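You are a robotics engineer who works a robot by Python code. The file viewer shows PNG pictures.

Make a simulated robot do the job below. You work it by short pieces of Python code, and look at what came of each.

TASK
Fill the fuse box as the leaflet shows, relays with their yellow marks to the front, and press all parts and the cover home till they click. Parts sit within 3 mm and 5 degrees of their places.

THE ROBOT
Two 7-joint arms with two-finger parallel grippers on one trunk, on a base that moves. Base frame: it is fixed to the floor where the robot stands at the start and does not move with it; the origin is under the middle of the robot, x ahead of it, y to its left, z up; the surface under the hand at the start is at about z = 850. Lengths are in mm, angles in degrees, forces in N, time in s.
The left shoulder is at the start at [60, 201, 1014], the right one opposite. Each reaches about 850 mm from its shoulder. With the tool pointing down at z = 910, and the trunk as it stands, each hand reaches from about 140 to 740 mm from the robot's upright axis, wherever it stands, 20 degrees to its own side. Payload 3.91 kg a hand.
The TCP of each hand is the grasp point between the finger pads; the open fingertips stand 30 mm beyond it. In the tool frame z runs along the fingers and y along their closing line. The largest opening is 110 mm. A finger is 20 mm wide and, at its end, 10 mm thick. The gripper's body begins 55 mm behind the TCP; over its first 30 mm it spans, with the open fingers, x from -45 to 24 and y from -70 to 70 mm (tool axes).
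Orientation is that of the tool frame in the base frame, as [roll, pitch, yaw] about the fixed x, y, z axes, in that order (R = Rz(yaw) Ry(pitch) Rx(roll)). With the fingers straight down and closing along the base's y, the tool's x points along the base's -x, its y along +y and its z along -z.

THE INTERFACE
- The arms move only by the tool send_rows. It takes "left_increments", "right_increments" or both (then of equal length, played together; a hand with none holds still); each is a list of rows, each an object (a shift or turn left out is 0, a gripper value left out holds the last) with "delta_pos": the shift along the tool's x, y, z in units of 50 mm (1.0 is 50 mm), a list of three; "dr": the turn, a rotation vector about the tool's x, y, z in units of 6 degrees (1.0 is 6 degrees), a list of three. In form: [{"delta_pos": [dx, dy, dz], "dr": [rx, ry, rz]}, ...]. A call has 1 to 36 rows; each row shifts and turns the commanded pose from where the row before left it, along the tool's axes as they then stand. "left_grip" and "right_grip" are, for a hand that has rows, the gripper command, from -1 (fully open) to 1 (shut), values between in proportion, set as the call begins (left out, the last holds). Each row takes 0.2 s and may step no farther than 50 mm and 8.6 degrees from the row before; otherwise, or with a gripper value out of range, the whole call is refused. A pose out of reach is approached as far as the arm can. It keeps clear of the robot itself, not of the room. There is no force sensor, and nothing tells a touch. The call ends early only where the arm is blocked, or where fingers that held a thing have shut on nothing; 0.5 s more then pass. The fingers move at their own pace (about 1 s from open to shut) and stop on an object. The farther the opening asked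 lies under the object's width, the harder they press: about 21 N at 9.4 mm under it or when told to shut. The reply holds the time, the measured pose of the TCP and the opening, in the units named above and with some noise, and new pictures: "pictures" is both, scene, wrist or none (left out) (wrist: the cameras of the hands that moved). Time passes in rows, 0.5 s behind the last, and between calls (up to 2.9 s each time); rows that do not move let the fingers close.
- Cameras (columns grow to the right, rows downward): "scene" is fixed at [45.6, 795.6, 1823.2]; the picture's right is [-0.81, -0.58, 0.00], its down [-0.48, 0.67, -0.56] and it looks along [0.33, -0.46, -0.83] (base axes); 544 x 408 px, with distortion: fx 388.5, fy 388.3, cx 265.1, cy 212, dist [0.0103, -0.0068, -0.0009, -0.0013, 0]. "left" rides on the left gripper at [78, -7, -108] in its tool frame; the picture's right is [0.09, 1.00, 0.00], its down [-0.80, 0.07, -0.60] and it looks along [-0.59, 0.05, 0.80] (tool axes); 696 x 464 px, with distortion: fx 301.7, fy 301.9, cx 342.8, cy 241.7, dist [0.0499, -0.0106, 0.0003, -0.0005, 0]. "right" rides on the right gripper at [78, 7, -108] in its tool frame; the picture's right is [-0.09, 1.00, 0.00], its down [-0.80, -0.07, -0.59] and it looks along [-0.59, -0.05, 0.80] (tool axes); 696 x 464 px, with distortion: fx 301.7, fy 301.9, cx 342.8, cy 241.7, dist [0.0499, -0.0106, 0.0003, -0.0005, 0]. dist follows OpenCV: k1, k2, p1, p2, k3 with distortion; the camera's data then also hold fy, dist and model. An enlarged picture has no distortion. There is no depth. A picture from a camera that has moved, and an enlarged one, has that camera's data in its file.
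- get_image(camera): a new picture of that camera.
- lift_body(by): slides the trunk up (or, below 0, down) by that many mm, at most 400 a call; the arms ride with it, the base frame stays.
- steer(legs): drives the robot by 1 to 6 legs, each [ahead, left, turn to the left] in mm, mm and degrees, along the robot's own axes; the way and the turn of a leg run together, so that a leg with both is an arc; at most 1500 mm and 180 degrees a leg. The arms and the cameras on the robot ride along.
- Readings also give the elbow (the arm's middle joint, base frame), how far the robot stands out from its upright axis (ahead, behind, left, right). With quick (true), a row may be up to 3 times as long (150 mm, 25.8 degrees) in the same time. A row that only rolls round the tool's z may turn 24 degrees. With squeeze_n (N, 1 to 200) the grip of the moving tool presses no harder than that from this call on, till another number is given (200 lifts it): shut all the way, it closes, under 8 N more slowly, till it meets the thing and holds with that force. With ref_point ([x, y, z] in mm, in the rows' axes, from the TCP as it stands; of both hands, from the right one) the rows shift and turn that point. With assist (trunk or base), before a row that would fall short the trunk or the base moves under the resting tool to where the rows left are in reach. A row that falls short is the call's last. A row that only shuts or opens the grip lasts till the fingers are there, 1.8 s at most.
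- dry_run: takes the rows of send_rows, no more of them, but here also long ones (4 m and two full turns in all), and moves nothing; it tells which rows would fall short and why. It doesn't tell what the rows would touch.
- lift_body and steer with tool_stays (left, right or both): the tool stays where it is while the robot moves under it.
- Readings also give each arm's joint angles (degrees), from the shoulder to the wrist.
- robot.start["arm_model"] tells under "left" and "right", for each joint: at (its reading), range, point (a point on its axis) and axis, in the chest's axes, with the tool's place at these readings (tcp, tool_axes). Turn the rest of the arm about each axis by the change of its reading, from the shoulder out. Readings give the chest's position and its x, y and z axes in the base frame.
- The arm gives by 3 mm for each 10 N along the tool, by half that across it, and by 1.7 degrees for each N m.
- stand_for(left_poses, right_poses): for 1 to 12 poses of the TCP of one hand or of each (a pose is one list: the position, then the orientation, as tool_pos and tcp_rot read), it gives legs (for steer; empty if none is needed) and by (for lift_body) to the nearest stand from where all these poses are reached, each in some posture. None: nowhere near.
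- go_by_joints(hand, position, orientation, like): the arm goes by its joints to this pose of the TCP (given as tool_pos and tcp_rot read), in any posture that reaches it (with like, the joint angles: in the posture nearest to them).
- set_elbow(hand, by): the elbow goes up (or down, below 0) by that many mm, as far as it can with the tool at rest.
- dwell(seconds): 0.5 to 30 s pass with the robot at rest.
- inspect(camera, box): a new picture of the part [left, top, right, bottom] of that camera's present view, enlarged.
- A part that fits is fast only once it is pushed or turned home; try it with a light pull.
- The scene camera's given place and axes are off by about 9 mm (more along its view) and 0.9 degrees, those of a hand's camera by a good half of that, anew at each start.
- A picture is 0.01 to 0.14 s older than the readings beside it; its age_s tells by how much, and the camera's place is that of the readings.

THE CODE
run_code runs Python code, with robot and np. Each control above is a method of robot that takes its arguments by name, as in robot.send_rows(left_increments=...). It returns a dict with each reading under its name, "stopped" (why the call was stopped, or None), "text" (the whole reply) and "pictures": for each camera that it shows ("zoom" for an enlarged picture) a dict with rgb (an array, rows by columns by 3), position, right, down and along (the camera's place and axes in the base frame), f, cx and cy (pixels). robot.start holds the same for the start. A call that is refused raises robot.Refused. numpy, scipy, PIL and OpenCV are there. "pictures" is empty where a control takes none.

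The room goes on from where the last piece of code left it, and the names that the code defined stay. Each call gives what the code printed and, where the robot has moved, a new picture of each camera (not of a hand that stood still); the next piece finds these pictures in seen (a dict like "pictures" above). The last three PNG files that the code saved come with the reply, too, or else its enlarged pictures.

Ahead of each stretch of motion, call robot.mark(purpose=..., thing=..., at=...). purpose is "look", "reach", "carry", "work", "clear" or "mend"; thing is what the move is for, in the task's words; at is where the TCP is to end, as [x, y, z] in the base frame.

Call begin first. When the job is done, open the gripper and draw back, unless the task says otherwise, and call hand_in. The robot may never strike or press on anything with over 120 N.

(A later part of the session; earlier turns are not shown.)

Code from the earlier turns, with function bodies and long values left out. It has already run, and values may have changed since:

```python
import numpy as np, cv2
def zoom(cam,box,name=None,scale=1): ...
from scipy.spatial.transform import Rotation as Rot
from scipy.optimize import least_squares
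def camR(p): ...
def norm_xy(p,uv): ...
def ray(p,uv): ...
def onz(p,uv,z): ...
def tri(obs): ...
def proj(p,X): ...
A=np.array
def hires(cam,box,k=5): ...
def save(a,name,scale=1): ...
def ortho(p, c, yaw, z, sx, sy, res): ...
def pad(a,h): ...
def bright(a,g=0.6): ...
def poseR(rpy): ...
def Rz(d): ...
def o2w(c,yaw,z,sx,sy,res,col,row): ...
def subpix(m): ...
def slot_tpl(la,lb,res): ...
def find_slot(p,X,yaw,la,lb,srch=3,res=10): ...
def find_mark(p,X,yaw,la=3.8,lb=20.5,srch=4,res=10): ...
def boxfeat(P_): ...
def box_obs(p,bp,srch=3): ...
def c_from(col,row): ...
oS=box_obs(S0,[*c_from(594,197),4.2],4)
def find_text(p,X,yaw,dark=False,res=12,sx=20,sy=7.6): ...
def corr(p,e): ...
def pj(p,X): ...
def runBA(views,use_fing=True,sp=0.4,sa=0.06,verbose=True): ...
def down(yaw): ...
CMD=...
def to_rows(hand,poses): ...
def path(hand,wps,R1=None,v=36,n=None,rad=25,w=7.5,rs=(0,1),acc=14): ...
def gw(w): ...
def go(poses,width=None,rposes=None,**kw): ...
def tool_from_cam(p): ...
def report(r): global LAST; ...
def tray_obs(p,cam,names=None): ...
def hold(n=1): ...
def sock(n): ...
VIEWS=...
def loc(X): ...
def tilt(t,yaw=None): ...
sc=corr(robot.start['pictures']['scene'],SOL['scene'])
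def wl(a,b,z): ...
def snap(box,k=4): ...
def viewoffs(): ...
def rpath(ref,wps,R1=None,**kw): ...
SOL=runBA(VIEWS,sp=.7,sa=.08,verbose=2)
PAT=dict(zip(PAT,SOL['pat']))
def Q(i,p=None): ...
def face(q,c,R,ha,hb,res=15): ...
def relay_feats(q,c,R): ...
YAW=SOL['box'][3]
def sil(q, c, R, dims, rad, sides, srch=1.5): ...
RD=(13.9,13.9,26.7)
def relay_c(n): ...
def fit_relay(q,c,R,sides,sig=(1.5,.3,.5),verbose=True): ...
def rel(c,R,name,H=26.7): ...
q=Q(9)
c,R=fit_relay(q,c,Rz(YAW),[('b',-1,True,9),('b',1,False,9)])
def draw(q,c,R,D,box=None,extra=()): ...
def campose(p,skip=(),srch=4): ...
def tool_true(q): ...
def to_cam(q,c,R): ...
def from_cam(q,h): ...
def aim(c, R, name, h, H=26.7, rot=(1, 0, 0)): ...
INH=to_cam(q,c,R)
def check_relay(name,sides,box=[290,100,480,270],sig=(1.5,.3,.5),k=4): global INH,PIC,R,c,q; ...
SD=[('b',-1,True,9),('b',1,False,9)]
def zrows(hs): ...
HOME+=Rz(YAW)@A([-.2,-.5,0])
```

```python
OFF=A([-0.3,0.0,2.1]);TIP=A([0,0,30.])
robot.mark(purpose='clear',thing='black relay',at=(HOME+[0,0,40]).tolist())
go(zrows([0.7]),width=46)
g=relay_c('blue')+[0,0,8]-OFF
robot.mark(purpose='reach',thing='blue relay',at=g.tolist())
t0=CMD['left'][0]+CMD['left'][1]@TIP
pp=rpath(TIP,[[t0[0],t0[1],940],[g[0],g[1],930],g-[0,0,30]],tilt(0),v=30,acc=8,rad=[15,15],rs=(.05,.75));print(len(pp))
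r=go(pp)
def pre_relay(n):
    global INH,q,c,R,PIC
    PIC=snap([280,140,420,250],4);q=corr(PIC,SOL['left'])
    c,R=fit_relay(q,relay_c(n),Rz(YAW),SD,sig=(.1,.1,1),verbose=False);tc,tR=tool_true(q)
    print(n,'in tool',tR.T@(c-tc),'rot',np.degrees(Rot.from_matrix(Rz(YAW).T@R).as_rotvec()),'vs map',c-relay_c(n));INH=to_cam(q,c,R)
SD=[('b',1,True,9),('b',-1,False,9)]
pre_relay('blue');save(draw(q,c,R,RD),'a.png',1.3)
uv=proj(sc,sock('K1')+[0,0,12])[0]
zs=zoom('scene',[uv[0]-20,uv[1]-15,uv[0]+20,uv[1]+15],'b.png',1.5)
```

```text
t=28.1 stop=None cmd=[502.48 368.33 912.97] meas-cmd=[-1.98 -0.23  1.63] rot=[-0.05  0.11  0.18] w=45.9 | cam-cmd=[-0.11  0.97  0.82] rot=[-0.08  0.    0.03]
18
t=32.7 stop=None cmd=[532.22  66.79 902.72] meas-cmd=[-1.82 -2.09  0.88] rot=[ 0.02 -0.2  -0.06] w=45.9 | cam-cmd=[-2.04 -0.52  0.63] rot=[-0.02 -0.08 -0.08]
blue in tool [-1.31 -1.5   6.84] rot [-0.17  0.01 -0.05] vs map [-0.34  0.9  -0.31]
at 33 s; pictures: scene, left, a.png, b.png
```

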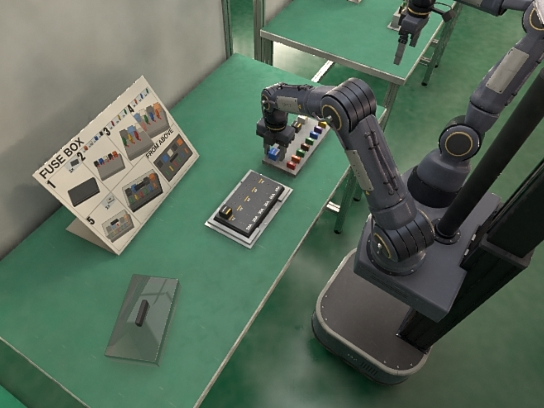

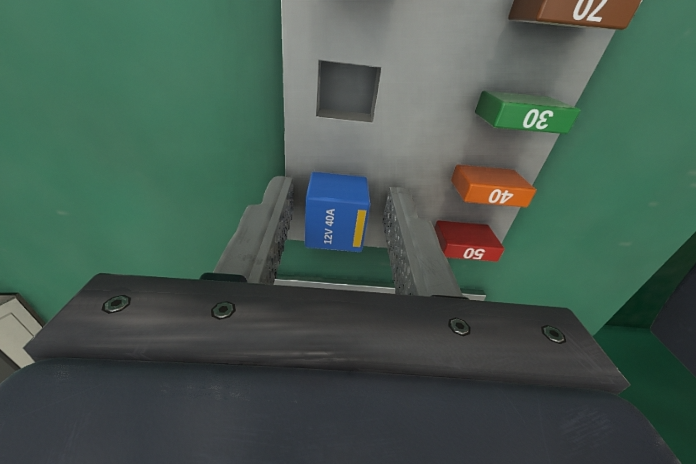

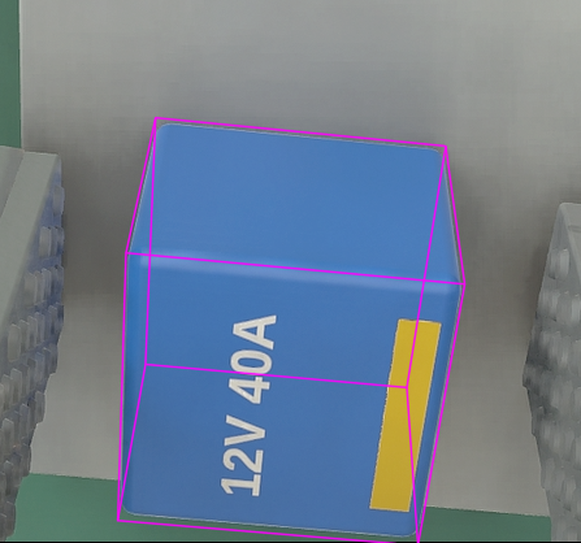

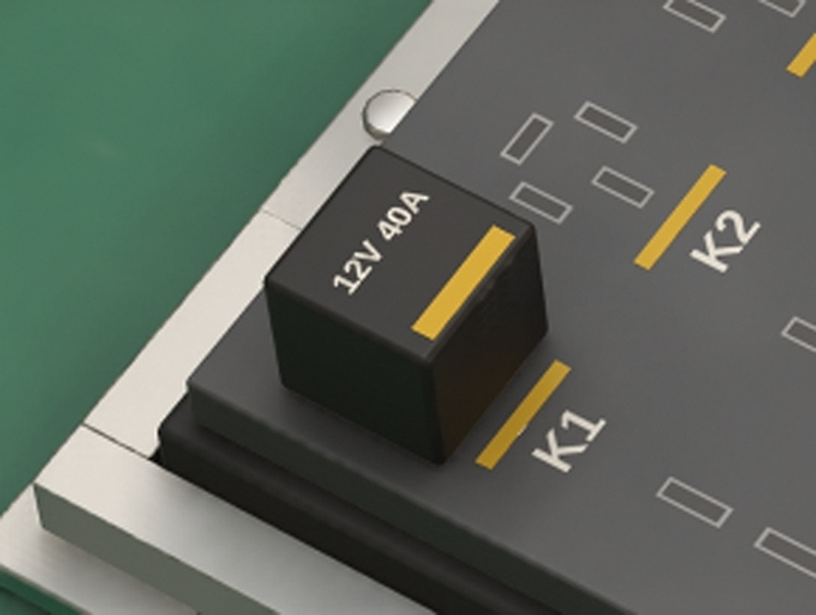

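```python
def grip_centre(wmin,zt=None):
    tc,tR=tool_true(q);e=tR.T@(c-tc);p,Rc=CMD['left']
    d=A([e[0]*.7,e[1],0]);rows=[(p+Rc@d,Rc)]*2 if np.linalg.norm(d)>.6 else hold()
    r=go(rows,width=0)
    assert r['left_width']>wmin and not r['stopped']
    return A([e[0]*.3,0,e[2]]) if len(rows)==2 else A([e[0],0,e[2]])
def carry(e,name,thing,H=26.7,h=15,ztop=953,v=26):
    p,Rc=CMD['left'];k=sock(name);end=k+[0,0,H+h]-Rc@e-OFF;zc=ztop+e[2]-OFF[2]
    robot.mark(purpose='carry',thing=thing,at=(end-[0,0,h]).tolist())
    pp=path('left',[[p[0],p[1],zc],[end[0],end[1],zc],end],v=v,acc=5,rad=[14,12]);print(len(pp))
    r=go(pp);assert not r['stopped'];return r
robot.mark(purpose='reach',thing='blue relay',at=g.tolist())
e=grip_centre(24)
assert LAST['left_width']<29
carry(e,'K2','blue relay')
check_relay('K2',SD,box=[290,50,560,262]);save(draw(q,c,R,RD),'a.png',1.3)
uv=proj(sc,sock('K2')+[0,0,12])[0]
zs=zoom('scene',[uv[0]-20,uv[1]-15,uv[0]+20,uv[1]+15],'b.png',1.5)
```

```text
t=33.7 stop=None cmd=[533.64  67.82 902.72] meas-cmd=[-0.04 -1.12  1.58] rot=[ 0.12 -0.19 -0.06] w=26.8 | cam-cmd=[-0.28 -0.6   1.57] rot=[-0.01 -0.02 -0.14]
18
t=38.4 stop=None cmd=[509.17 305.05 933.65] meas-cmd=[-1.57  0.25 -0.85] rot=[ 0.11 -0.09 -0.06] w=26.8 | cam-cmd=[-2.03  0.09  2.4 ] rot=[ 0.12 -0.06 -0.07]
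campose n 11 rms 0.058 [-0.74 -1.35  0.92  0.03 -0.07  0.19]
K2 top [-0.62 -0.38 39.22] bottom [-0.74 -0.66 12.53] tips [-0.8  -0.77  1.53] rot [-0.6   0.27 -0.22]
  slip [-1.35 -1.03 -1.19] true-cmd [-1.08 -0.24  0.82]
at 38 s; pictures: scene, left, a.png, b.png
```

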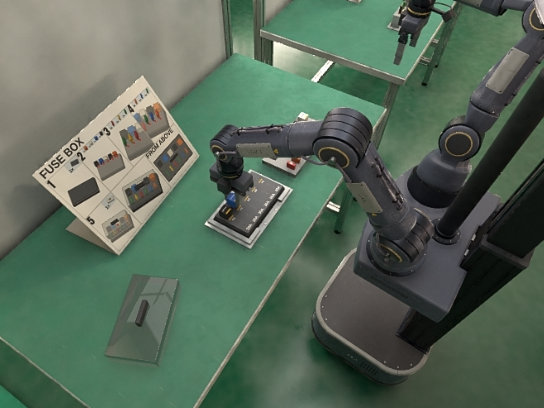

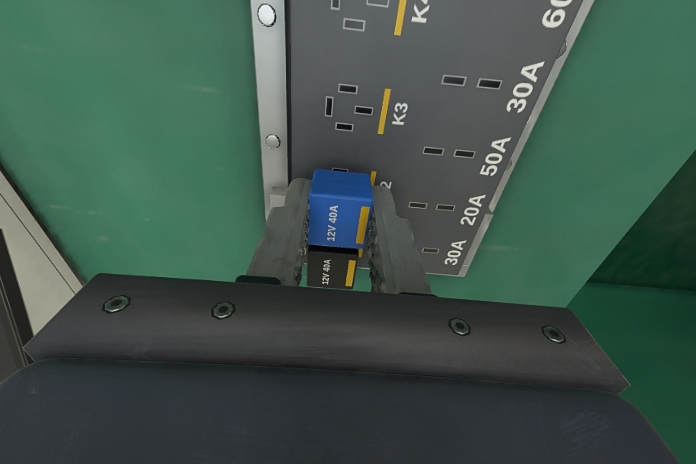

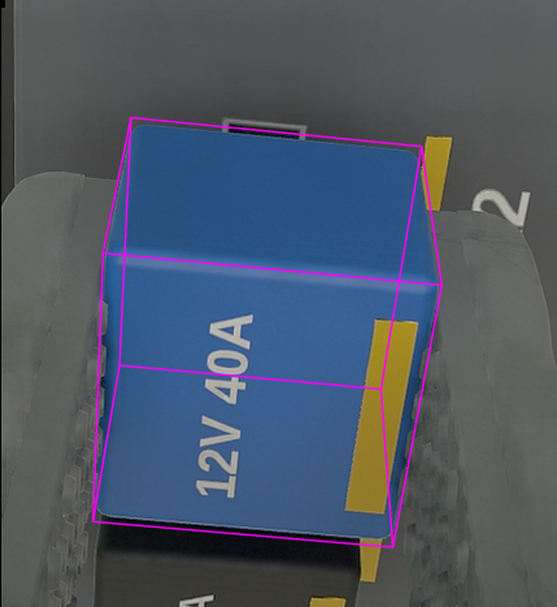

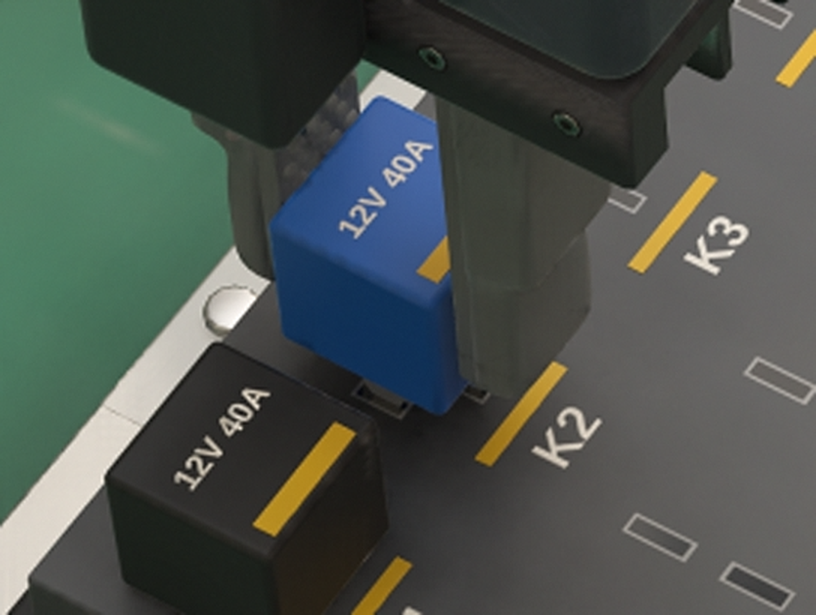

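```python
def hnow(name,H): return (c-R[:,2]*H-sock(name))[2]
def insert(name,thing,check,H=26.7,push=-9.5,rot=(1,0,0)):
    global HOME
    h0=hnow(name,H);HOME,Rn=aim(c,R,name,0,H,rot=rot)
    robot.mark(purpose='work',thing=f'press {thing} into {name}',at=HOME.tolist())
    r=go([(HOME+[0,0,h],Rn) for h in [min(h0,max(12.5,h0-2)),11,8,4.5]]);check(name)
    assert not r['stopped'] and hnow(name,H)<8.8,'not entered'
    r=go(zrows([1,-3,-7,push]));check(name);h1=hnow(name,H)
    assert not r['stopped'] and h1<1.3,'not home'
    robot.mark(purpose='work',thing=f'light pull on {thing}',at=(HOME+[0,0,3.5]).tolist())
    r=go(zrows([-3,1.5,3.5]));check(name)
    assert not r['stopped'] and hnow(name,H)-h1<0.7,'came loose'
insert('K2','blue relay',lambda n:check_relay(n,SD,box=[290,50,560,262]))
save(draw(q,c,R,RD),'a.png',1.3)
zs=zoom('scene',[uv[0]-20,uv[1]-15,uv[0]+20,uv[1]+15],'b.png',1.5)
```

```text
t=39.5 stop=None cmd=[509.94 305.41 925.63] meas-cmd=[-0.54  0.09  1.67] rot=[ 0.29  0.02 -0.06] w=26.8 | cam-cmd=[-0.95  0.17  3.26] rot=[ 0.34 -0.03 -0.07]
campose n 10 rms 0.061 [ 0.26 -0.73 -1.22  0.03 -0.04  0.17]
K2 top [ 0.27 -0.88 34.11] bottom [ 0.06 -0.77  7.42] tips [-0.02 -0.72 -3.58] rot [ 0.24  0.45 -0.19]
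  slip [-0.   -0.   -0.01] true-cmd [-0.98 -1.15  3.74]
t=40.6 stop=None cmd=[509.94 305.41 911.63] meas-cmd=[-1.44 -0.01 10.47] rot=[ 0.19  0.02 -0.06] w=26.8 | cam-cmd=[-1.62 -0.45 11.32] rot=[ 0.1  -0.06 -0.2 ]
campose n 10 rms 0.06 [-0.54 -0.89  0.05 -0.01 -0.02  0.04]
K2 top [ 0.23 -0.64 27.11] bottom [-0.03 -0.66  0.41] tips [ -0.14  -0.67 -10.59] rot [-0.05  0.57 -0.23]
  slip [-0.03  0.05 -0.02] true-cmd [-1.   -0.93 10.76]
t=41.7 stop=None cmd=[509.94 305.41 924.63] meas-cmd=[-0.64 -0.41 -1.33] rot=[0.39 0.13 0.05] w=26.8 | cam-cmd=[-0.13 -0.45 -0.66] rot=[ 0.37  0.12 -0.14]
campose n 10 rms 0.068 [ 0.83 -0.37  0.9   0.33  0.    0.02]
K2 top [ 0.27 -0.54 27.24] bottom [-0.13 -0.59  0.55] tips [ -0.3   -0.62 -10.45] rot [-0.11  0.86 -0.12]
  slip [ 0.02  0.04 -0.06] true-cmd [-0.96 -0.87 -2.04]
at 42 s; pictures: scene, left, a.png, b.png
```

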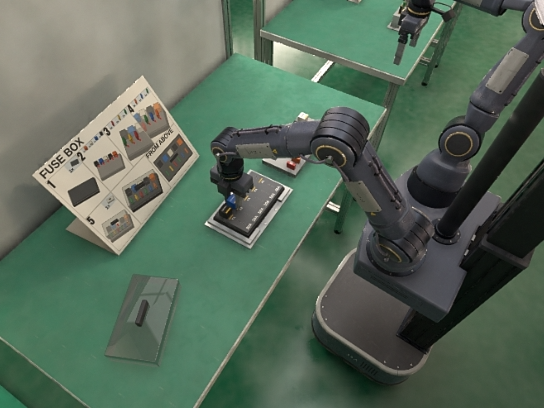

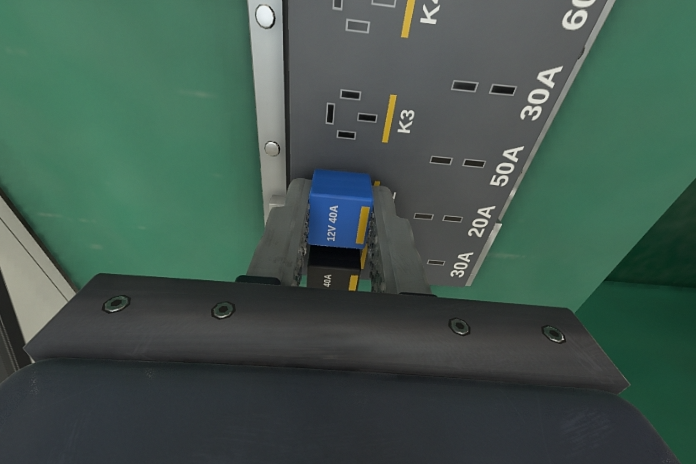

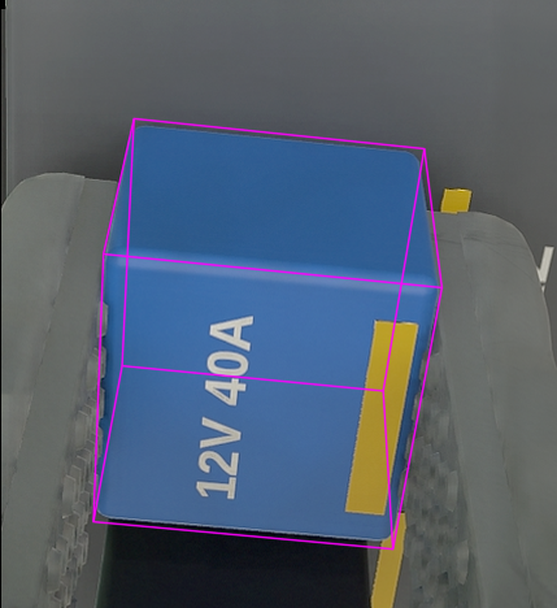

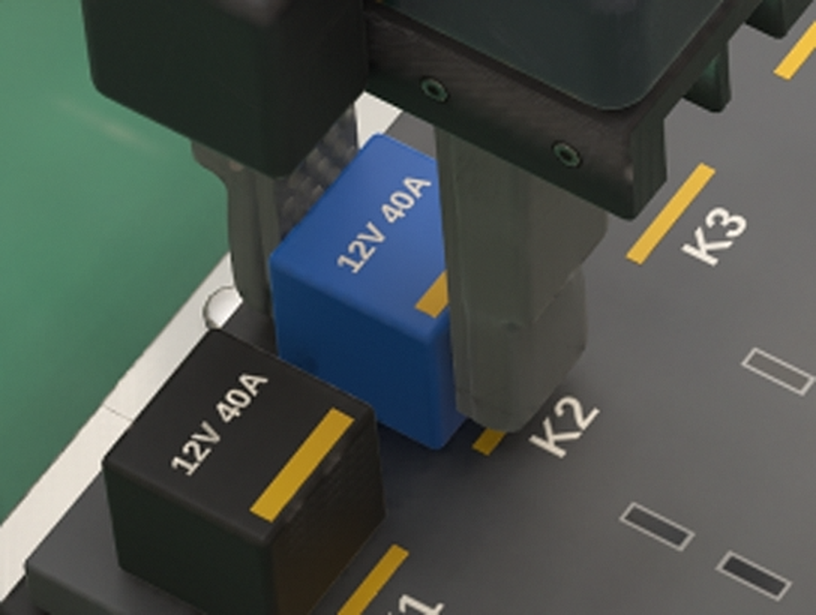

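```python
OFF=A([-1.0,-0.6,1.2])
def release(thing,w):
    robot.mark(purpose='clear',thing=thing,at=(HOME+[0,0,35]).tolist())
    go(zrows([0.7]),width=w)
def reach_relay(n,thing):
    global g
    g=relay_c(n)+[0,0,8]-OFF;p=CMD['left'][0]
    robot.mark(purpose='reach',thing=thing,at=g.tolist())
    pp=path('left',[[p[0],p[1],960],[g[0],g[1],948],g],tilt(0),v=36,acc=8,rad=[15,15]);print(len(pp))
    t=robot.dry_run(left_increments=to_rows('left',pp))['text'];assert 'every row' in t,t
    r=go(pp);assert not r['stopped'];pre_relay(n);print(r['left_joint angles'])
release('blue relay',46)
reach_relay('white','white relay');save(draw(q,c,R,RD),'a.png',1.3)
```

```text
t=42.5 stop=None cmd=[509.94 305.41 921.83] meas-cmd=[-0.24 -0.61  0.07] rot=[-0.1  -0.01  0.04] w=46.0 | cam-cmd=[ 0.59 -1.11  1.53] rot=[-0.09 -0.21 -0.14]
21
t=47.7 stop=None cmd=[ 548.76 -131.6   903.62] meas-cmd=[-0.66  0.3   0.88] rot=[0.4  0.03 0.04] w=46.0 | cam-cmd=[ 0.7  -1.21  1.02] rot=[ 0.35 -0.19 -0.13]
white in tool [0.45 0.93 7.64] rot [-0.23  0.    0.  ] vs map [ 0.84 -1.08  0.17]
[-39.6, 70.6, -11.1, 46.3, -6.5, 75.3, 131.5]
at 48 s; pictures: scene, left, a.png
```

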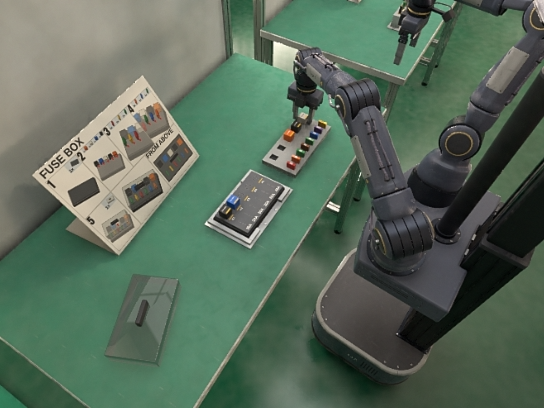

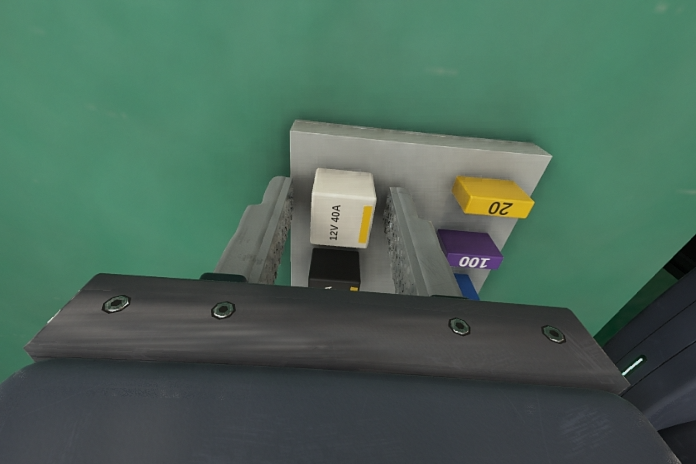

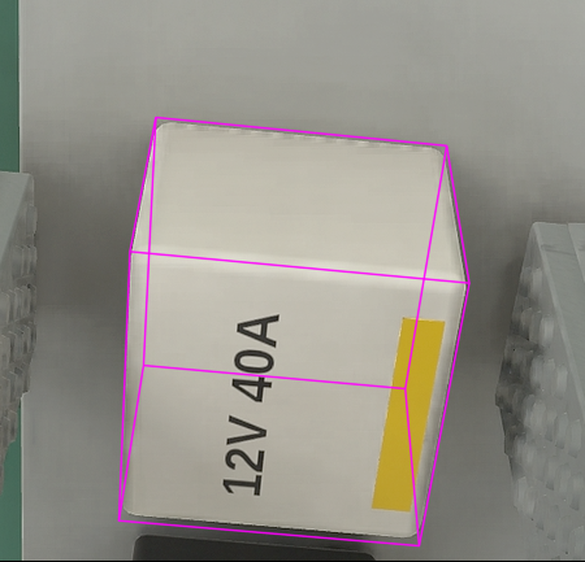

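```python
e=grip_centre(24);assert LAST['left_width']<29
carry(e,'K3','white relay',h=16,v=30)
CK=lambda n:check_relay(n,SD,box=[290,50,560,262])
CK('K3');save(draw(q,c,R,RD),'a.png',1.3)
def sview(name,f='b.png',s=20):
    uv=proj(sc,sock(name)+[0,0,12])[0];return zoom('scene',[uv[0]-s,uv[1]-s*.75,uv[0]+s,uv[1]+s*.75],f,1.3)
zs=sview('K3')
```

```text
t=48.6 stop=None cmd=[ 547.86 -131.99  903.62] meas-cmd=[-0.16  0.79  0.48] rot=[ 0.1   0.01 -0.06] w=26.8 | cam-cmd=[1.52 0.22 1.76] rot=[ 0.16 -0.14 -0.21]
23
t=54.4 stop=None cmd=[513.   266.34 936.36] meas-cmd=[ 0.8  -2.14  0.84] rot=[ 0.09  0.11 -0.06] w=26.8 | cam-cmd=[ 0.83 -2.3   2.75] rot=[ 0.16 -0.06 -0.14]
campose n 10 rms 0.061 [ 0.15  0.73  0.76 -0.02  0.    0.03]
K3 top [ 1.57 -1.29 44.39] bottom [ 1.47 -1.57 17.69] tips [ 1.43 -1.68  6.69] rot [-0.6   0.22 -0.08]
  slip [ 1.07 -0.21  0.3 ] true-cmd [ 0.38 -1.31  2.6 ]
at 54 s; pictures: scene, left, a.png, b.png
```

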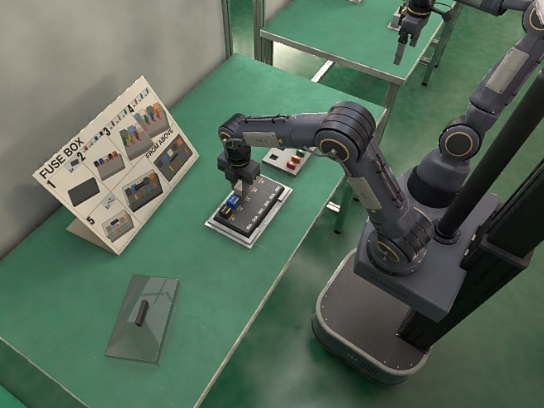

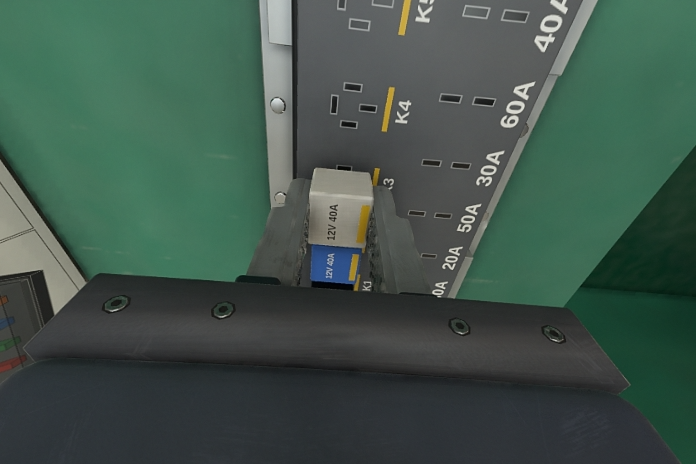

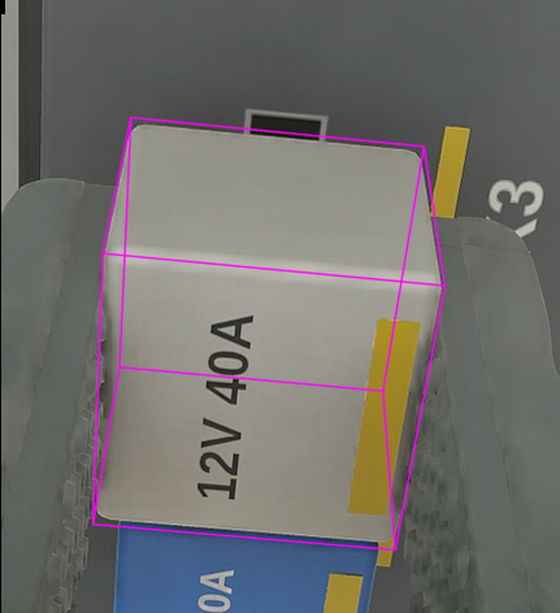

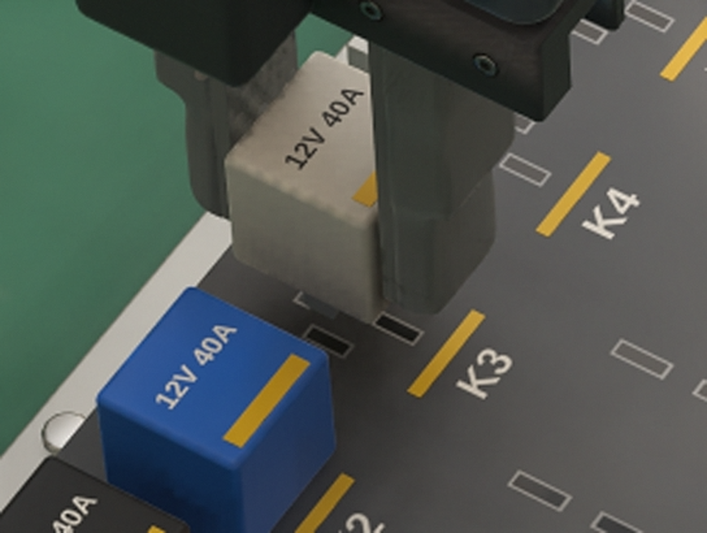

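```python
def tipoff(name,H): return (Rz(YAW).T@(c-R[:,2]*(H+11)-sock(name)))[:2]
def approach(name,check,H=26.7,rot=(1,0,0)):
    if hnow(name,H)>14.5 and abs(tipoff(name,H)).max()>0.9:
        p1,Rn=aim(c,R,name,13,H,rot=rot);go(path('left',[p1],Rn,v=5,acc=5));check(name)
approach('K3',CK)
insert('K3','white relay',CK)
zs=sview('K3')
```

```text
t=55.2 stop=None cmd=[511.47 267.46 931.68] meas-cmd=[1.23 1.34 1.32] rot=[ 0.41 -0.07 -0.06] w=26.8 | cam-cmd=[ 0.33 -0.    1.53] rot=[ 0.23 -0.08 -0.09]
campose n 11 rms 0.065 [ 0.56  0.22 -0.39 -0.05 -0.02  0.06]
K3 top [-0.4   1.09 39.39] bottom [-0.47  1.26 12.69] tips [-0.5   1.33  1.7 ] rot [ 0.37  0.16 -0.  ]
  slip [ 0.02 -0.21  0.24] true-cmd [-0.19 -0.05  2.04]
t=56.3 stop=None cmd=[512.06 266.45 923.48] meas-cmd=[1.34 0.15 3.22] rot=[-0.03 -0.   -0.06] w=26.8 | cam-cmd=[-0.67  0.57  4.58] rot=[-0.03 -0.04 -0.16]
campose n 10 rms 0.061 [-0.48 -1.13 -0.53  0.01  0.01 -0.01]
K3 top [ 0.24 -0.57 33.51] bottom [ 0.14 -0.68  6.81] tips [ 0.1  -0.72 -4.19] rot [-0.23  0.21 -0.  ]
  slip [-0.   -0.01  0.02] true-cmd [-0.05 -0.56  4.32]
t=57.4 stop=None cmd=[512.06 266.45 909.48] meas-cmd=[-0.16 -0.75  9.92] rot=[-0.12 -0.11 -0.06] w=26.8 | cam-cmd=[-0.13 -0.26 12.05] rot=[-0.09 -0.23 -0.15]
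campose n 10 rms 0.061 [-0.01 -0.17 -0.12  0.01  0.01  0.02]
K3 top [ 0.14 -0.42 27.22] bottom [ 0.14 -0.63  0.52] tips [  0.14  -0.72 -10.48] rot [-0.45 -0.    0.02]
  slip [-0.02  0.06 -0.  ] true-cmd [-0.15 -0.47 12.04]
t=58.5 stop=None cmd=[512.06 266.45 922.48] meas-cmd=[-1.06  0.85 -0.28] rot=[-0.12 -0.11 -0.06] w=26.8 | cam-cmd=[-1.13  1.98 -0.37] rot=[-0.13 -0.12 -0.15]
campose n 10 rms 0.077 [-0.85 -2.11 -1.75 -0.02  0.03  0.14]
K3 top [ 0.33 -0.43 27.91] bottom [ 0.23 -0.69  1.21] tips [ 0.2  -0.79 -9.79] rot [-0.55  0.21 -0.19]
  slip [ 0.01  0.07 -0.07] true-cmd [ 0.06 -0.55 -0.2 ]
at 58 s; pictures: scene, left, b.png
```

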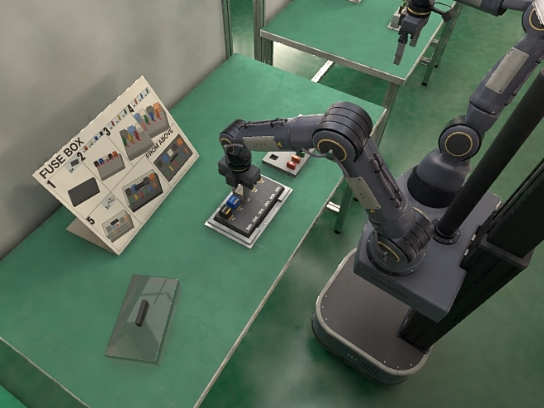

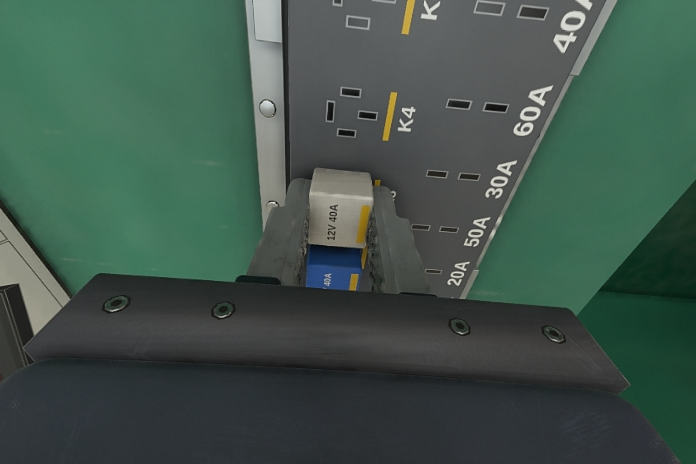

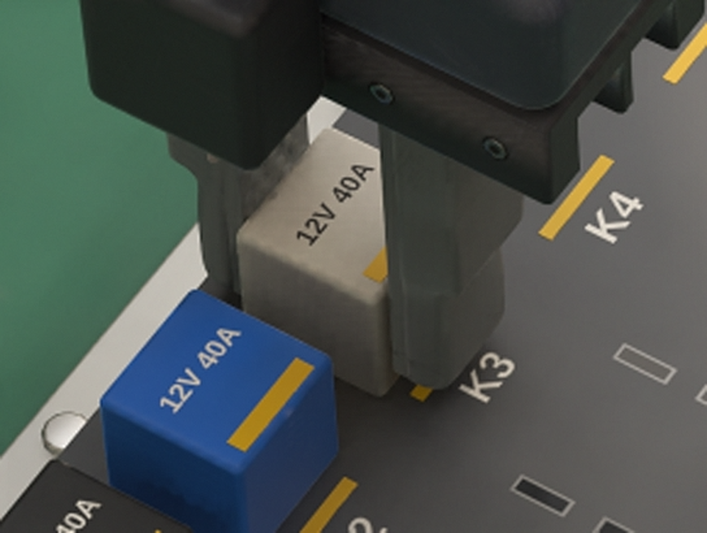

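```python
from scipy.ndimage import gaussian_filter1d as gf
def edge(q,X,dirn,nrm,span,srch=2):
    s_=np.arange(-srch,srch+.01,.04);tt=np.linspace(-span,span,41)
    uv=pj(q,X+s_[:,None,None]*nrm+tt[None,:,None]*dirn).astype(np.float32)
    pr=cv2.remap(q['rgb'].astype(np.float32),uv[...,0],uv[...,1],cv2.INTER_LINEAR).mean(1)
    gr=np.linalg.norm(gf(pr,3,axis=0,order=1),axis=1);return round(s_[np.argmax(gr)],2)
B=Rz(YAW)
for z in(869,870,871):
    print(z,'tray +b edge',[edge(Q(i),wl(a,-169,z),B[:,0],B[:,1],3,3) for i,a in((0,-30),(1,-80),(2,-30),(3,23))],'tray +a edge',[edge(Q(i),wl(28,b,z),B[:,1],B[:,0],3,3) for i,b in((0,-400),(1,-322),(2,-176),(3,-222),(5,-272))])
print('zr',SOL['zr'],SOL['zf'])
S2=hires('scene',[200,160,300,255],6);qs2=Q(2,S2)
def boxshift(qs):
    o=box_obs(qs,SOL['box'],4);F=boxfeat(PAT)
    for k_ in('F1s','F3s','F6s','K1m','K2m','K4n','K5n','K5m'):
        if k_ in o: print(k_,(B.T@(onz(qs,o[k_],SOL['box'][2])-onz(Q(2),oS[k_],SOL['box'][2])))[:2],end=' ')
    print()
boxshift(qs2)
for n in('K1','K2'):
    Y=find_mark(qs2,sock(n)+B@A([-10.75,0,27.2]),YAW);print(n,B.T@(Y-sock(n)))
save(S2,'a.png',1.5)
```

```text
869 tray +b edge [np.float64(-1.08), np.float64(-0.56), np.float64(-1.32), np.float64(-0.44)] tray +a edge [np.float64(2.76), np.float64(2.88), np.float64(2.84), np.float64(2.76), np.float64(2.88)]
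870 tray +b edge [np.float64(-0.8), np.float64(-1.08), np.float64(-0.56), np.float64(-1.28)] tray +a edge [np.float64(2.64), np.float64(2.6), np.float64(2.72), np.float64(2.88), np.float64(2.92)]
871 tray +b edge [np.float64(-0.56), np.float64(-1.6), np.float64(0.24), np.float64(-2.08)] tray +a edge [np.float64(2.12), np.float64(1.8), np.float64(2.32), np.float64(2.84), np.float64(2.84)]
zr [896.82] [892.03]
F1s [-0.63  0.27] F3s [-0.63  0.3 ] F6s [-0.61  0.32] K1m [-0.41  0.03] K2m [-0.39  0.01] K5m [-0.34 -0.16] 
K1 [-11.35   0.47  27.2 ]
K2 [-11.14  -0.02  27.2 ]
at 58 s; pictures: a.png
```

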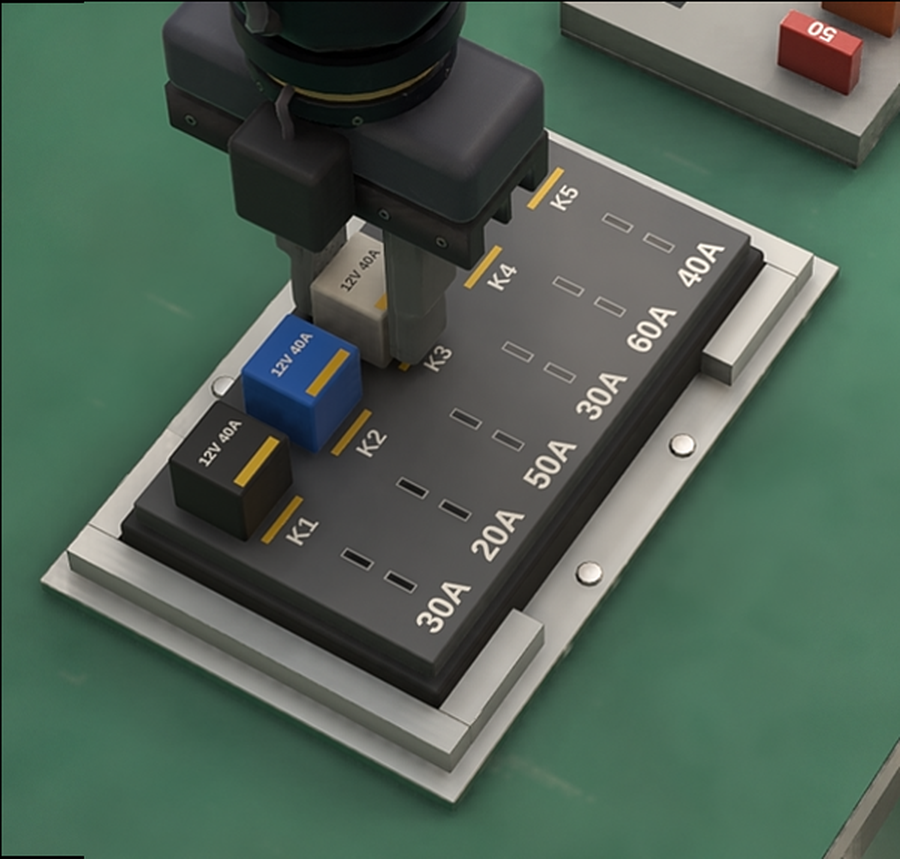

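```python
def campose(p,skip=(),srch=4,sr=0.5):
    q0=corr(p,SOL['left']);o=box_obs(q0,SOL['box'],srch);F=boxfeat(PAT)
    o={a:b for a,b in o.items() if a not in skip and a[-1]!='m'}
    X=A([SOL['box'][:3]+Rz(YAW)@A([F[k][0],F[k][1],0]) for k in o]);U=A(list(o.values()))
    def res(x):
        q=corr(q0,x);d=np.linalg.norm(X-q['position'],axis=1)[:,None]
        return np.r_[((pj(q,X)-U)/q['f']*d/0.06).ravel(),x[:3]/2.0,x[3:]/sr]
    s=least_squares(res,np.zeros(6),loss='soft_l1')
    print('  campose n',len(o),'rms',round(np.sqrt(np.mean(s.fun[:-6]**2))*.06,3),s.x)
    global CPR;CPR=(list(o),s.fun[:-6].reshape(-1,2)*.06,U)
    return corr(q0,s.x)
for sr in(.08,.3,2):
    q=campose(PIC,sr=sr);c,R=from_cam(q,INH);rel(c,R,'K3')
for k_,e_ in zip(*CPR[:2]):print(k_,e_)
F=boxfeat(PAT);acc={}
for i in(0,2,7,9):
    for k_,uv in VIEWS[i]['o'].items():
        if k_[1]!='_': acc.setdefault(k_[0]+k_[2],[]).append((i,*(loc(onz(Q(i),uv,SOL['box'][2]))[:2]-F[k_][:2])))
for k_,v in acc.items():
    v=A(v);print(k_,[v[v[:,0]==i,1:].mean(0) for i in(0,2,7,9)])
```

```text
campose n 10 rms 0.076 [-0.87 -2.14 -1.75 -0.03  0.04  0.15]
K3 top [ 0.34 -0.43 27.9 ] bottom [ 0.24 -0.69  1.2 ] tips [ 0.19 -0.79 -9.8 ] rot [-0.54  0.22 -0.19]
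  campose n 10 rms 0.063 [-2.03 -2.47 -1.3  -0.07  0.44  0.38]
K3 top [ 0.51 -0.34 27.38] bottom [ 0.2  -0.6   0.69] tips [  0.07  -0.71 -10.31] rot [-0.55  0.68 -0.13]
  campose n 10 rms 0.062 [-2.48 -2.52 -1.13 -0.06  0.59  0.46]
K3 top [ 0.58 -0.29 27.2 ] bottom [ 0.18 -0.57  0.5 ] tips [  0.02  -0.68 -10.5 ] rot [-0.58  0.85 -0.11]
K4n [-0.2  -0.01]
K4s [-0.05 -0.01]
K4w [ 0.11 -0.05]
K4e [0.09 0.09]
F3n [-0.    0.01]
F3s [ 0.01 -0.01]
F4n [-0.01  0.02]
F4s [-0.    0.01]
F5n [-0.01 -0.01]
F5s [ 0.01 -0.01]
Kn [array([-0.16,  0.  ]), array([-0.17, -0.03]), array([-0.2 , -0.01]), array([-0.21, -0.04])]
Ks [array([-0.04,  0.01]), array([-0.02, -0.04]), array([-0.05,  0.  ]), array([-0.07, -0.06])]
Kw [array([0.11, 0.07]), array([0.11, 0.02]), array([0.1 , 0.13]), array([ 0.05, -0.  ])]
Ke [array([ 0.11, -0.05]), array([ 0.11, -0.09]), array([ 0.07, -0.14]), array([ 0.06, -0.11])]
Km [array([-0.05, -0.04]), array([-0.07,  0.18]), array([ 0.07, -0.16]), array([0.04, 0.14])]
Fn [array([0.01, 0.  ]), array([ 0.01, -0.  ]), array([-0.01,  0.01]), array([-0.01,  0.  ])]
Fs [array([-0.,  0.]), array([-0.  , -0.03]), array([0.  , 0.02]), array([ 0., -0.])]
at 58 s; pictures: none, as the robot has not moved
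```

```python
_bf=boxfeat
def boxfeat(P_):
    D={'Kn':(-.19,0),'Ks':(-.05,0),'Kw':(.09,.08),'Ke':(.09,-.09)}
    return {k:(v[0]+D.get(k[0]+k[2],(0,0))[0],v[1]+D.get(k[0]+k[2],(0,0))[1],v[2],v[3]) for k,v in _bf(P_).items()}
OFF=A([-0.3,-0.6,1.6]);BIAS=A([0.1,-0.4,0])
def aim(c,R,name,h,H=26.7,rot=(1,0,0)):
    B=Rz(YAW);e=Rot.from_matrix(B.T@R).as_rotvec()*A(rot);e[abs(e)<np.radians(.8)]=0;D=B@Rot.from_rotvec(-e).as_matrix()@B.T
    tips=c-R[:,2]*(H+11);want=sock(name)+[0,0,h-11]+B@BIAS;p,Rc=CMD['left']
    return want+D@(p-tips),D@Rc
def tipoff(name,H): return (Rz(YAW).T@(c-R[:,2]*(H+11)-sock(name))-BIAS)[:2]
def insert(name,thing,check,H=26.7,push=-9.5,rot=(1,0,0),pull=2.8):
    global HOME
    h0=hnow(name,H);HOME,Rn=aim(c,R,name,0,H,rot=rot)
    robot.mark(purpose='work',thing=f'press {thing} into {name}',at=HOME.tolist())
    r=go([(HOME+[0,0,h],Rn) for h in [min(h0,max(12.5,h0-2)),11,8,4.5]]);check(name)
    assert not r['stopped'] and hnow(name,H)<8.8,'not entered'
    r=go(zrows([1,-3,-7,push]));check(name);h1=hnow(name,H)
    assert not r['stopped'] and h1<1.1,'not home'
    robot.mark(purpose='work',thing=f'light pull on {thing}',at=(HOME+[0,0,pull]).tolist())
    r=go(zrows([-3,1.2,pull]));check(name)
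    assert not r['stopped'] and hnow(name,H)-h1<0.5,'came loose'
release('white relay',46)
reach_relay('blackB','black relay')
tc,tR=tool_true(q);assert abs(tR.T@(c-tc)-[0,0,8]).max()<3
e=grip_centre(24);assert LAST['left_width']<29
carry(e,'K4','black relay',h=15,v=30)
CK('K4');save(draw(q,c,R,RD),'a.png',1.3);zs=sview('K3')
```

```text
t=59.4 stop=None cmd=[512.06 266.45 919.68] meas-cmd=[-0.46  2.55  0.92] rot=[-0.13 -0.01 -0.06] w=46.1 | cam-cmd=[0.22 2.34 2.87] rot=[-0.1  -0.09 -0.23]
17
t=63.6 stop=None cmd=[544.13 -81.95 903.22] meas-cmd=[-1.83  0.75 -2.12] rot=[ 0.1   0.01 -0.06] w=46.1 | cam-cmd=[-2.16  0.84  1.09] rot=[ 0.08 -0.02 -0.15]
blackB in tool [ 0.94 -1.21  6.14] rot [-0.11  0.03  0.02] vs map [-0.58  0.61  1.35]
[-37.5, 63.1, -12.2, 59.2, -6.8, 68.8, 128.4]
t=64.5 stop=None cmd=[545.39 -82.51 903.22] meas-cmd=[ 1.11 -0.49 -0.32] rot=[ 0.29  0.12 -0.06] w=26.7 | cam-cmd=[-0.2   0.43  0.79] rot=[ 0.21  0.12 -0.14]
19
t=68.6 stop=None cmd=[515.46 226.65 933.45] meas-cmd=[-0.86  0.05  1.55] rot=[ 0.19  0.12 -0.06] w=26.7 | cam-cmd=[-0.7   1.52  1.95] rot=[ 0.32  0.26 -0.24]
  campose n 10 rms 0.016 [-0.19 -1.42 -2.13  0.07 -0.1  -0.14]
K4 top [ 0.55 -0.11 41.75] bottom [ 0.52 -0.2  15.06] tips [ 0.5  -0.24  4.06] rot [-0.2   0.07  0.01]
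  slip [-1.08  0.87 -1.04] true-cmd [ 0.08 -0.92  2.71]
at 69 s; pictures: scene, left, a.png, b.png
```

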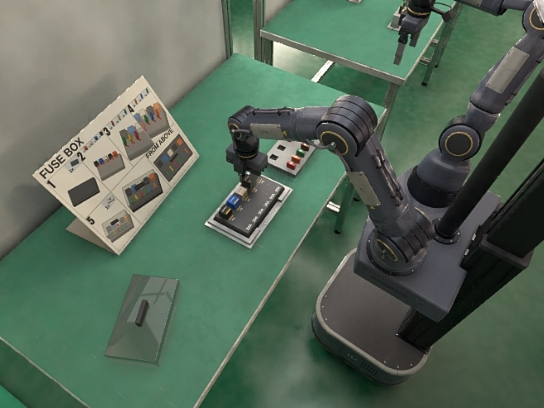

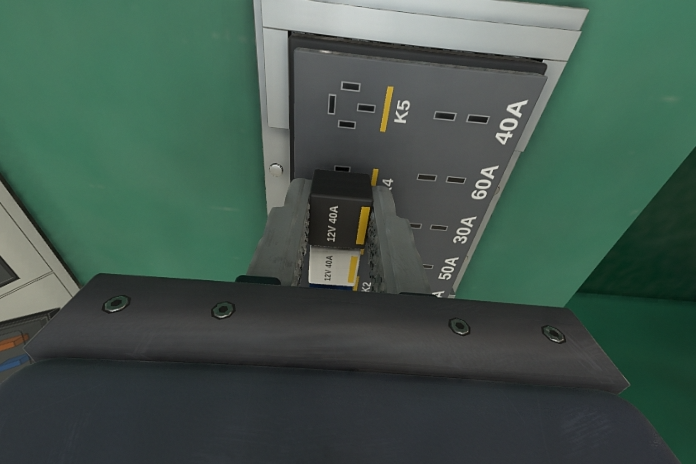

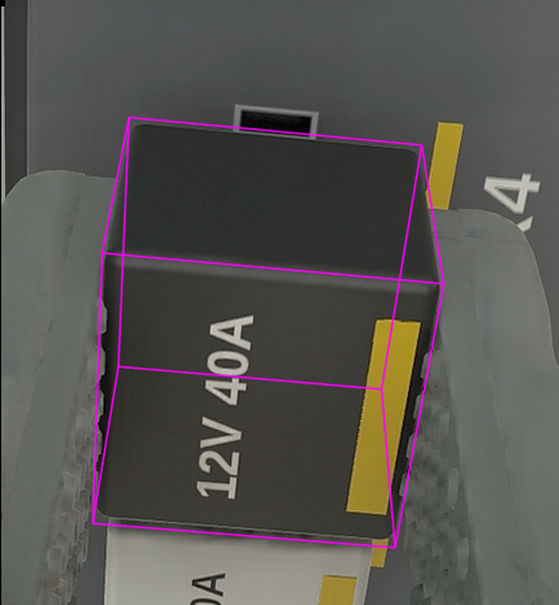

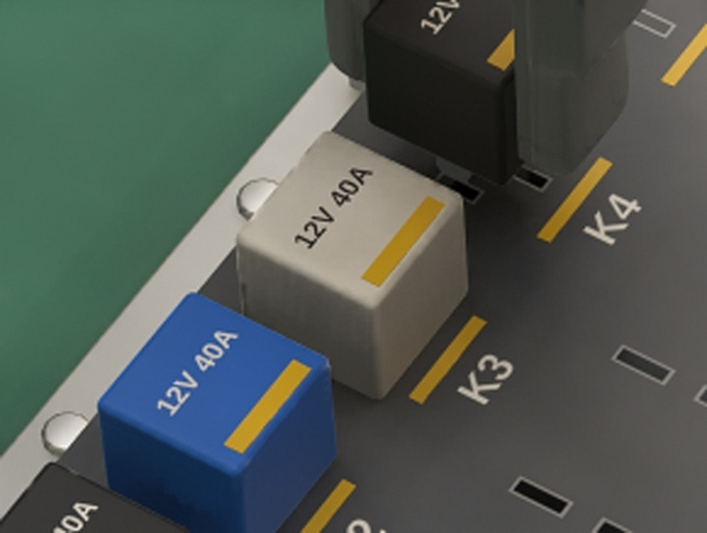

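```python
insert('K4','black relay',CK)
release('black relay',46)
reach_relay('orange','orange relay')
tc,tR=tool_true(q);assert abs(tR.T@(c-tc)-[0,0,8]).max()<3
e=grip_centre(24);assert LAST['left_width']<29
carry(e,'K5','orange relay',h=15,v=30)
CK('K5');save(draw(q,c,R,RD),'a.png',1.3);zs=sview('K4')
```

```text
t=69.7 stop=None cmd=[515.07 226.45 922.9 ] meas-cmd=[-0.27 -0.05  3.8 ] rot=[ 0.31 -0.08 -0.06] w=26.7 | cam-cmd=[-0.    1.06  5.34] rot=[ 0.25 -0.02 -0.15]
  campose n 9 rms 0.014 [ 0.48 -1.88 -0.86  0.   -0.1   0.08]
K4 top [ 0.08 -0.13 33.06] bottom [ 0.08 -0.26  6.36] tips [ 0.07 -0.32 -4.64] rot [-0.28  0.02 -0.04]
  slip [-0.02  0.22 -0.33] true-cmd [ 0.02 -0.99  4.89]
t=70.7 stop=None cmd=[515.07 226.45 908.9 ] meas-cmd=[-0.27  0.35 11.7 ] rot=[ 0.21 -0.08  0.04] w=26.7 | cam-cmd=[-0.52  0.96 12.55] rot=[ 0.21 -0.14 -0.13]
  campose n 9 rms 0.013 [-0.2  -1.68 -1.22 -0.03 -0.04  0.11]
K4 top [ 0.12 -0.19 26.83] bottom [ 0.11 -0.31  0.13] tips [  0.11  -0.36 -10.87] rot [-0.26  0.02 -0.02]
  slip [ 0.01 -0.07  0.09] true-cmd [ 0.05 -0.98 12.56]
t=71.5 stop=None cmd=[515.07 226.45 921.2 ] meas-cmd=[-0.47  0.25 -0.5 ] rot=[ 0.2   0.02 -0.06] w=26.7 | cam-cmd=[-0.84  0.81  0.33] rot=[ 0.17 -0.01 -0.21]
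  campose n 9 rms 0.013 [-0.72 -1.66 -1.11 -0.04  0.    0.  ]
K4 top [ 0.23 -0.23 26.93] bottom [ 0.16 -0.34  0.23] tips [  0.13  -0.38 -10.77] rot [-0.23  0.14  0.01]
  slip [ 0.04 -0.05  0.1 ] true-cmd [ 0.12 -0.97  0.28]
t=72.7 stop=None cmd=[515.07 226.45 919.1 ] meas-cmd=[ 0.73 -0.95  0.  ] rot=[ 0.19  0.12 -0.06] w=46.2 | cam-cmd=[-0.41 -0.53  1.4 ] rot=[ 0.2   0.14 -0.22]
15
t=76.3 stop=None cmd=[540.16 -32.16 903.22] meas-cmd=[-1.56 -0.14 -0.62] rot=[ 0.29  0.12 -0.06] w=46.2 | cam-cmd=[-2.23 -1.15 -0.28] rot=[ 0.24  0.07 -0.17]
orange in tool [-0.41 -2.34  5.5 ] rot [-0.08  0.04 -0.17] vs map [0.36 0.06 0.62]
[-34.7, 57.4, -12.7, 68.0, -8.1, 64.9, 125.4]
t=77.3 stop=None cmd=[542.48 -31.69 903.22] meas-cmd=[-2.08 -1.11 -1.32] rot=[-0.08 -0.21 -0.06] w=27.1 | cam-cmd=[-2.06 -0.84 -0.84] rot=[-0.13 -0.21 -0.06]
17
t=81.0 stop=None cmd=[518.67 186.4  932.82] meas-cmd=[-1.27 -0.8   0.18] rot=[ 0.28  0.22 -0.06] w=27.1 | cam-cmd=[-1.84  0.25  1.12] rot=[ 0.22  0.19 -0.19]
  campose n 4 rms 0.009 [-0.22 -0.34 -0.53 -0.03  0.11  0.08]
K5 top [-2.44 31.87 -4.14] bottom [ -2.52  42.1  -28.81] tips [ -2.56  46.31 -38.97] rot [22.52  0.25 -0.34]
  slip [ -3.32  31.13 -45.61] true-cmd [-1.79 -0.14  1.38]
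at 81 s; pictures: scene, left, a.png, b.png
```

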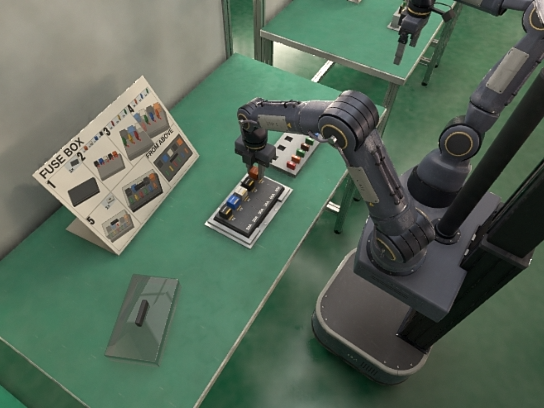

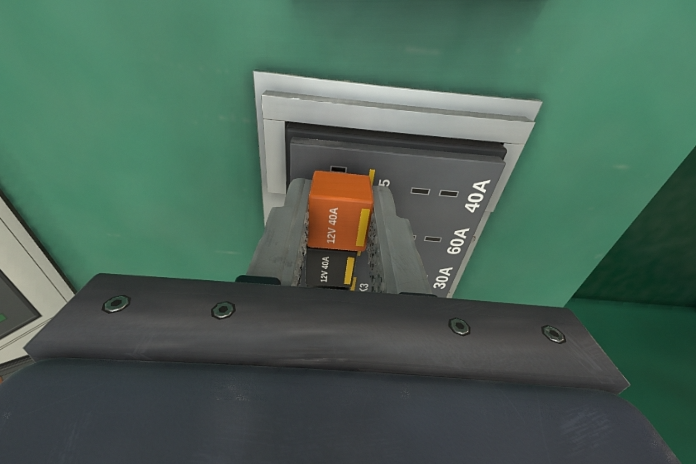

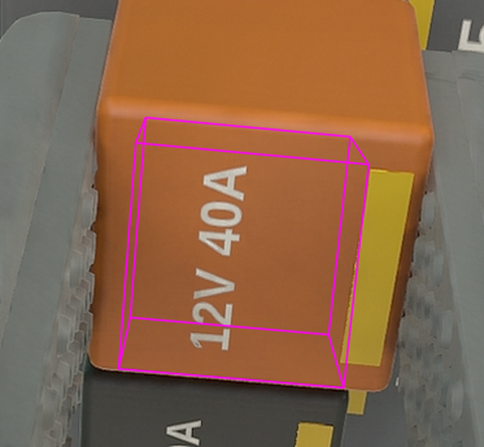

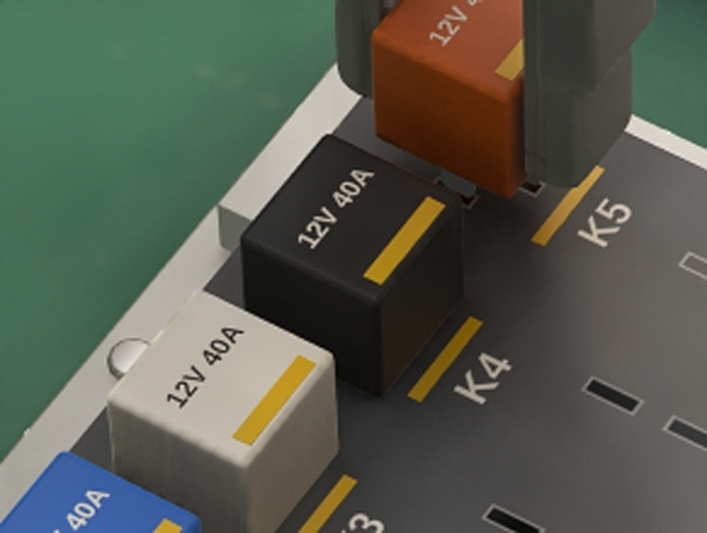

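```python
q=campose(PIC,sr=.15);print(CPR[0]);tc,tR=tool_true(q)
c,R=fit_relay(q,tc+tR@A([-.2,0,5.5]),Rz(YAW),SD);rel(c,R,'K5');INH=to_cam(q,c,R)
save(draw(q,c,R,RD),'a.png',1.3)
```

```text
campose n 4 rms 0.013 [ 0.05 -0.28 -0.65 -0.02  0.02  0.04]
['K5e', 'F5s', 'F6n', 'F6s']
fit res [-0.51 -0.44 -0.17  2.57  0.03  1.19  0.62 -0.84 -0.42  0.12  0.15] [ 0.55 -0.12] sd [0.05 0.2  0.29 0.29 0.27 0.17]
K5 top [-1.39  0.68 40.74] bottom [-1.4   0.39 14.04] tips [-1.41  0.27  3.04] rot [-0.63  0.04  0.07]
at 81 s; pictures: a.png
```

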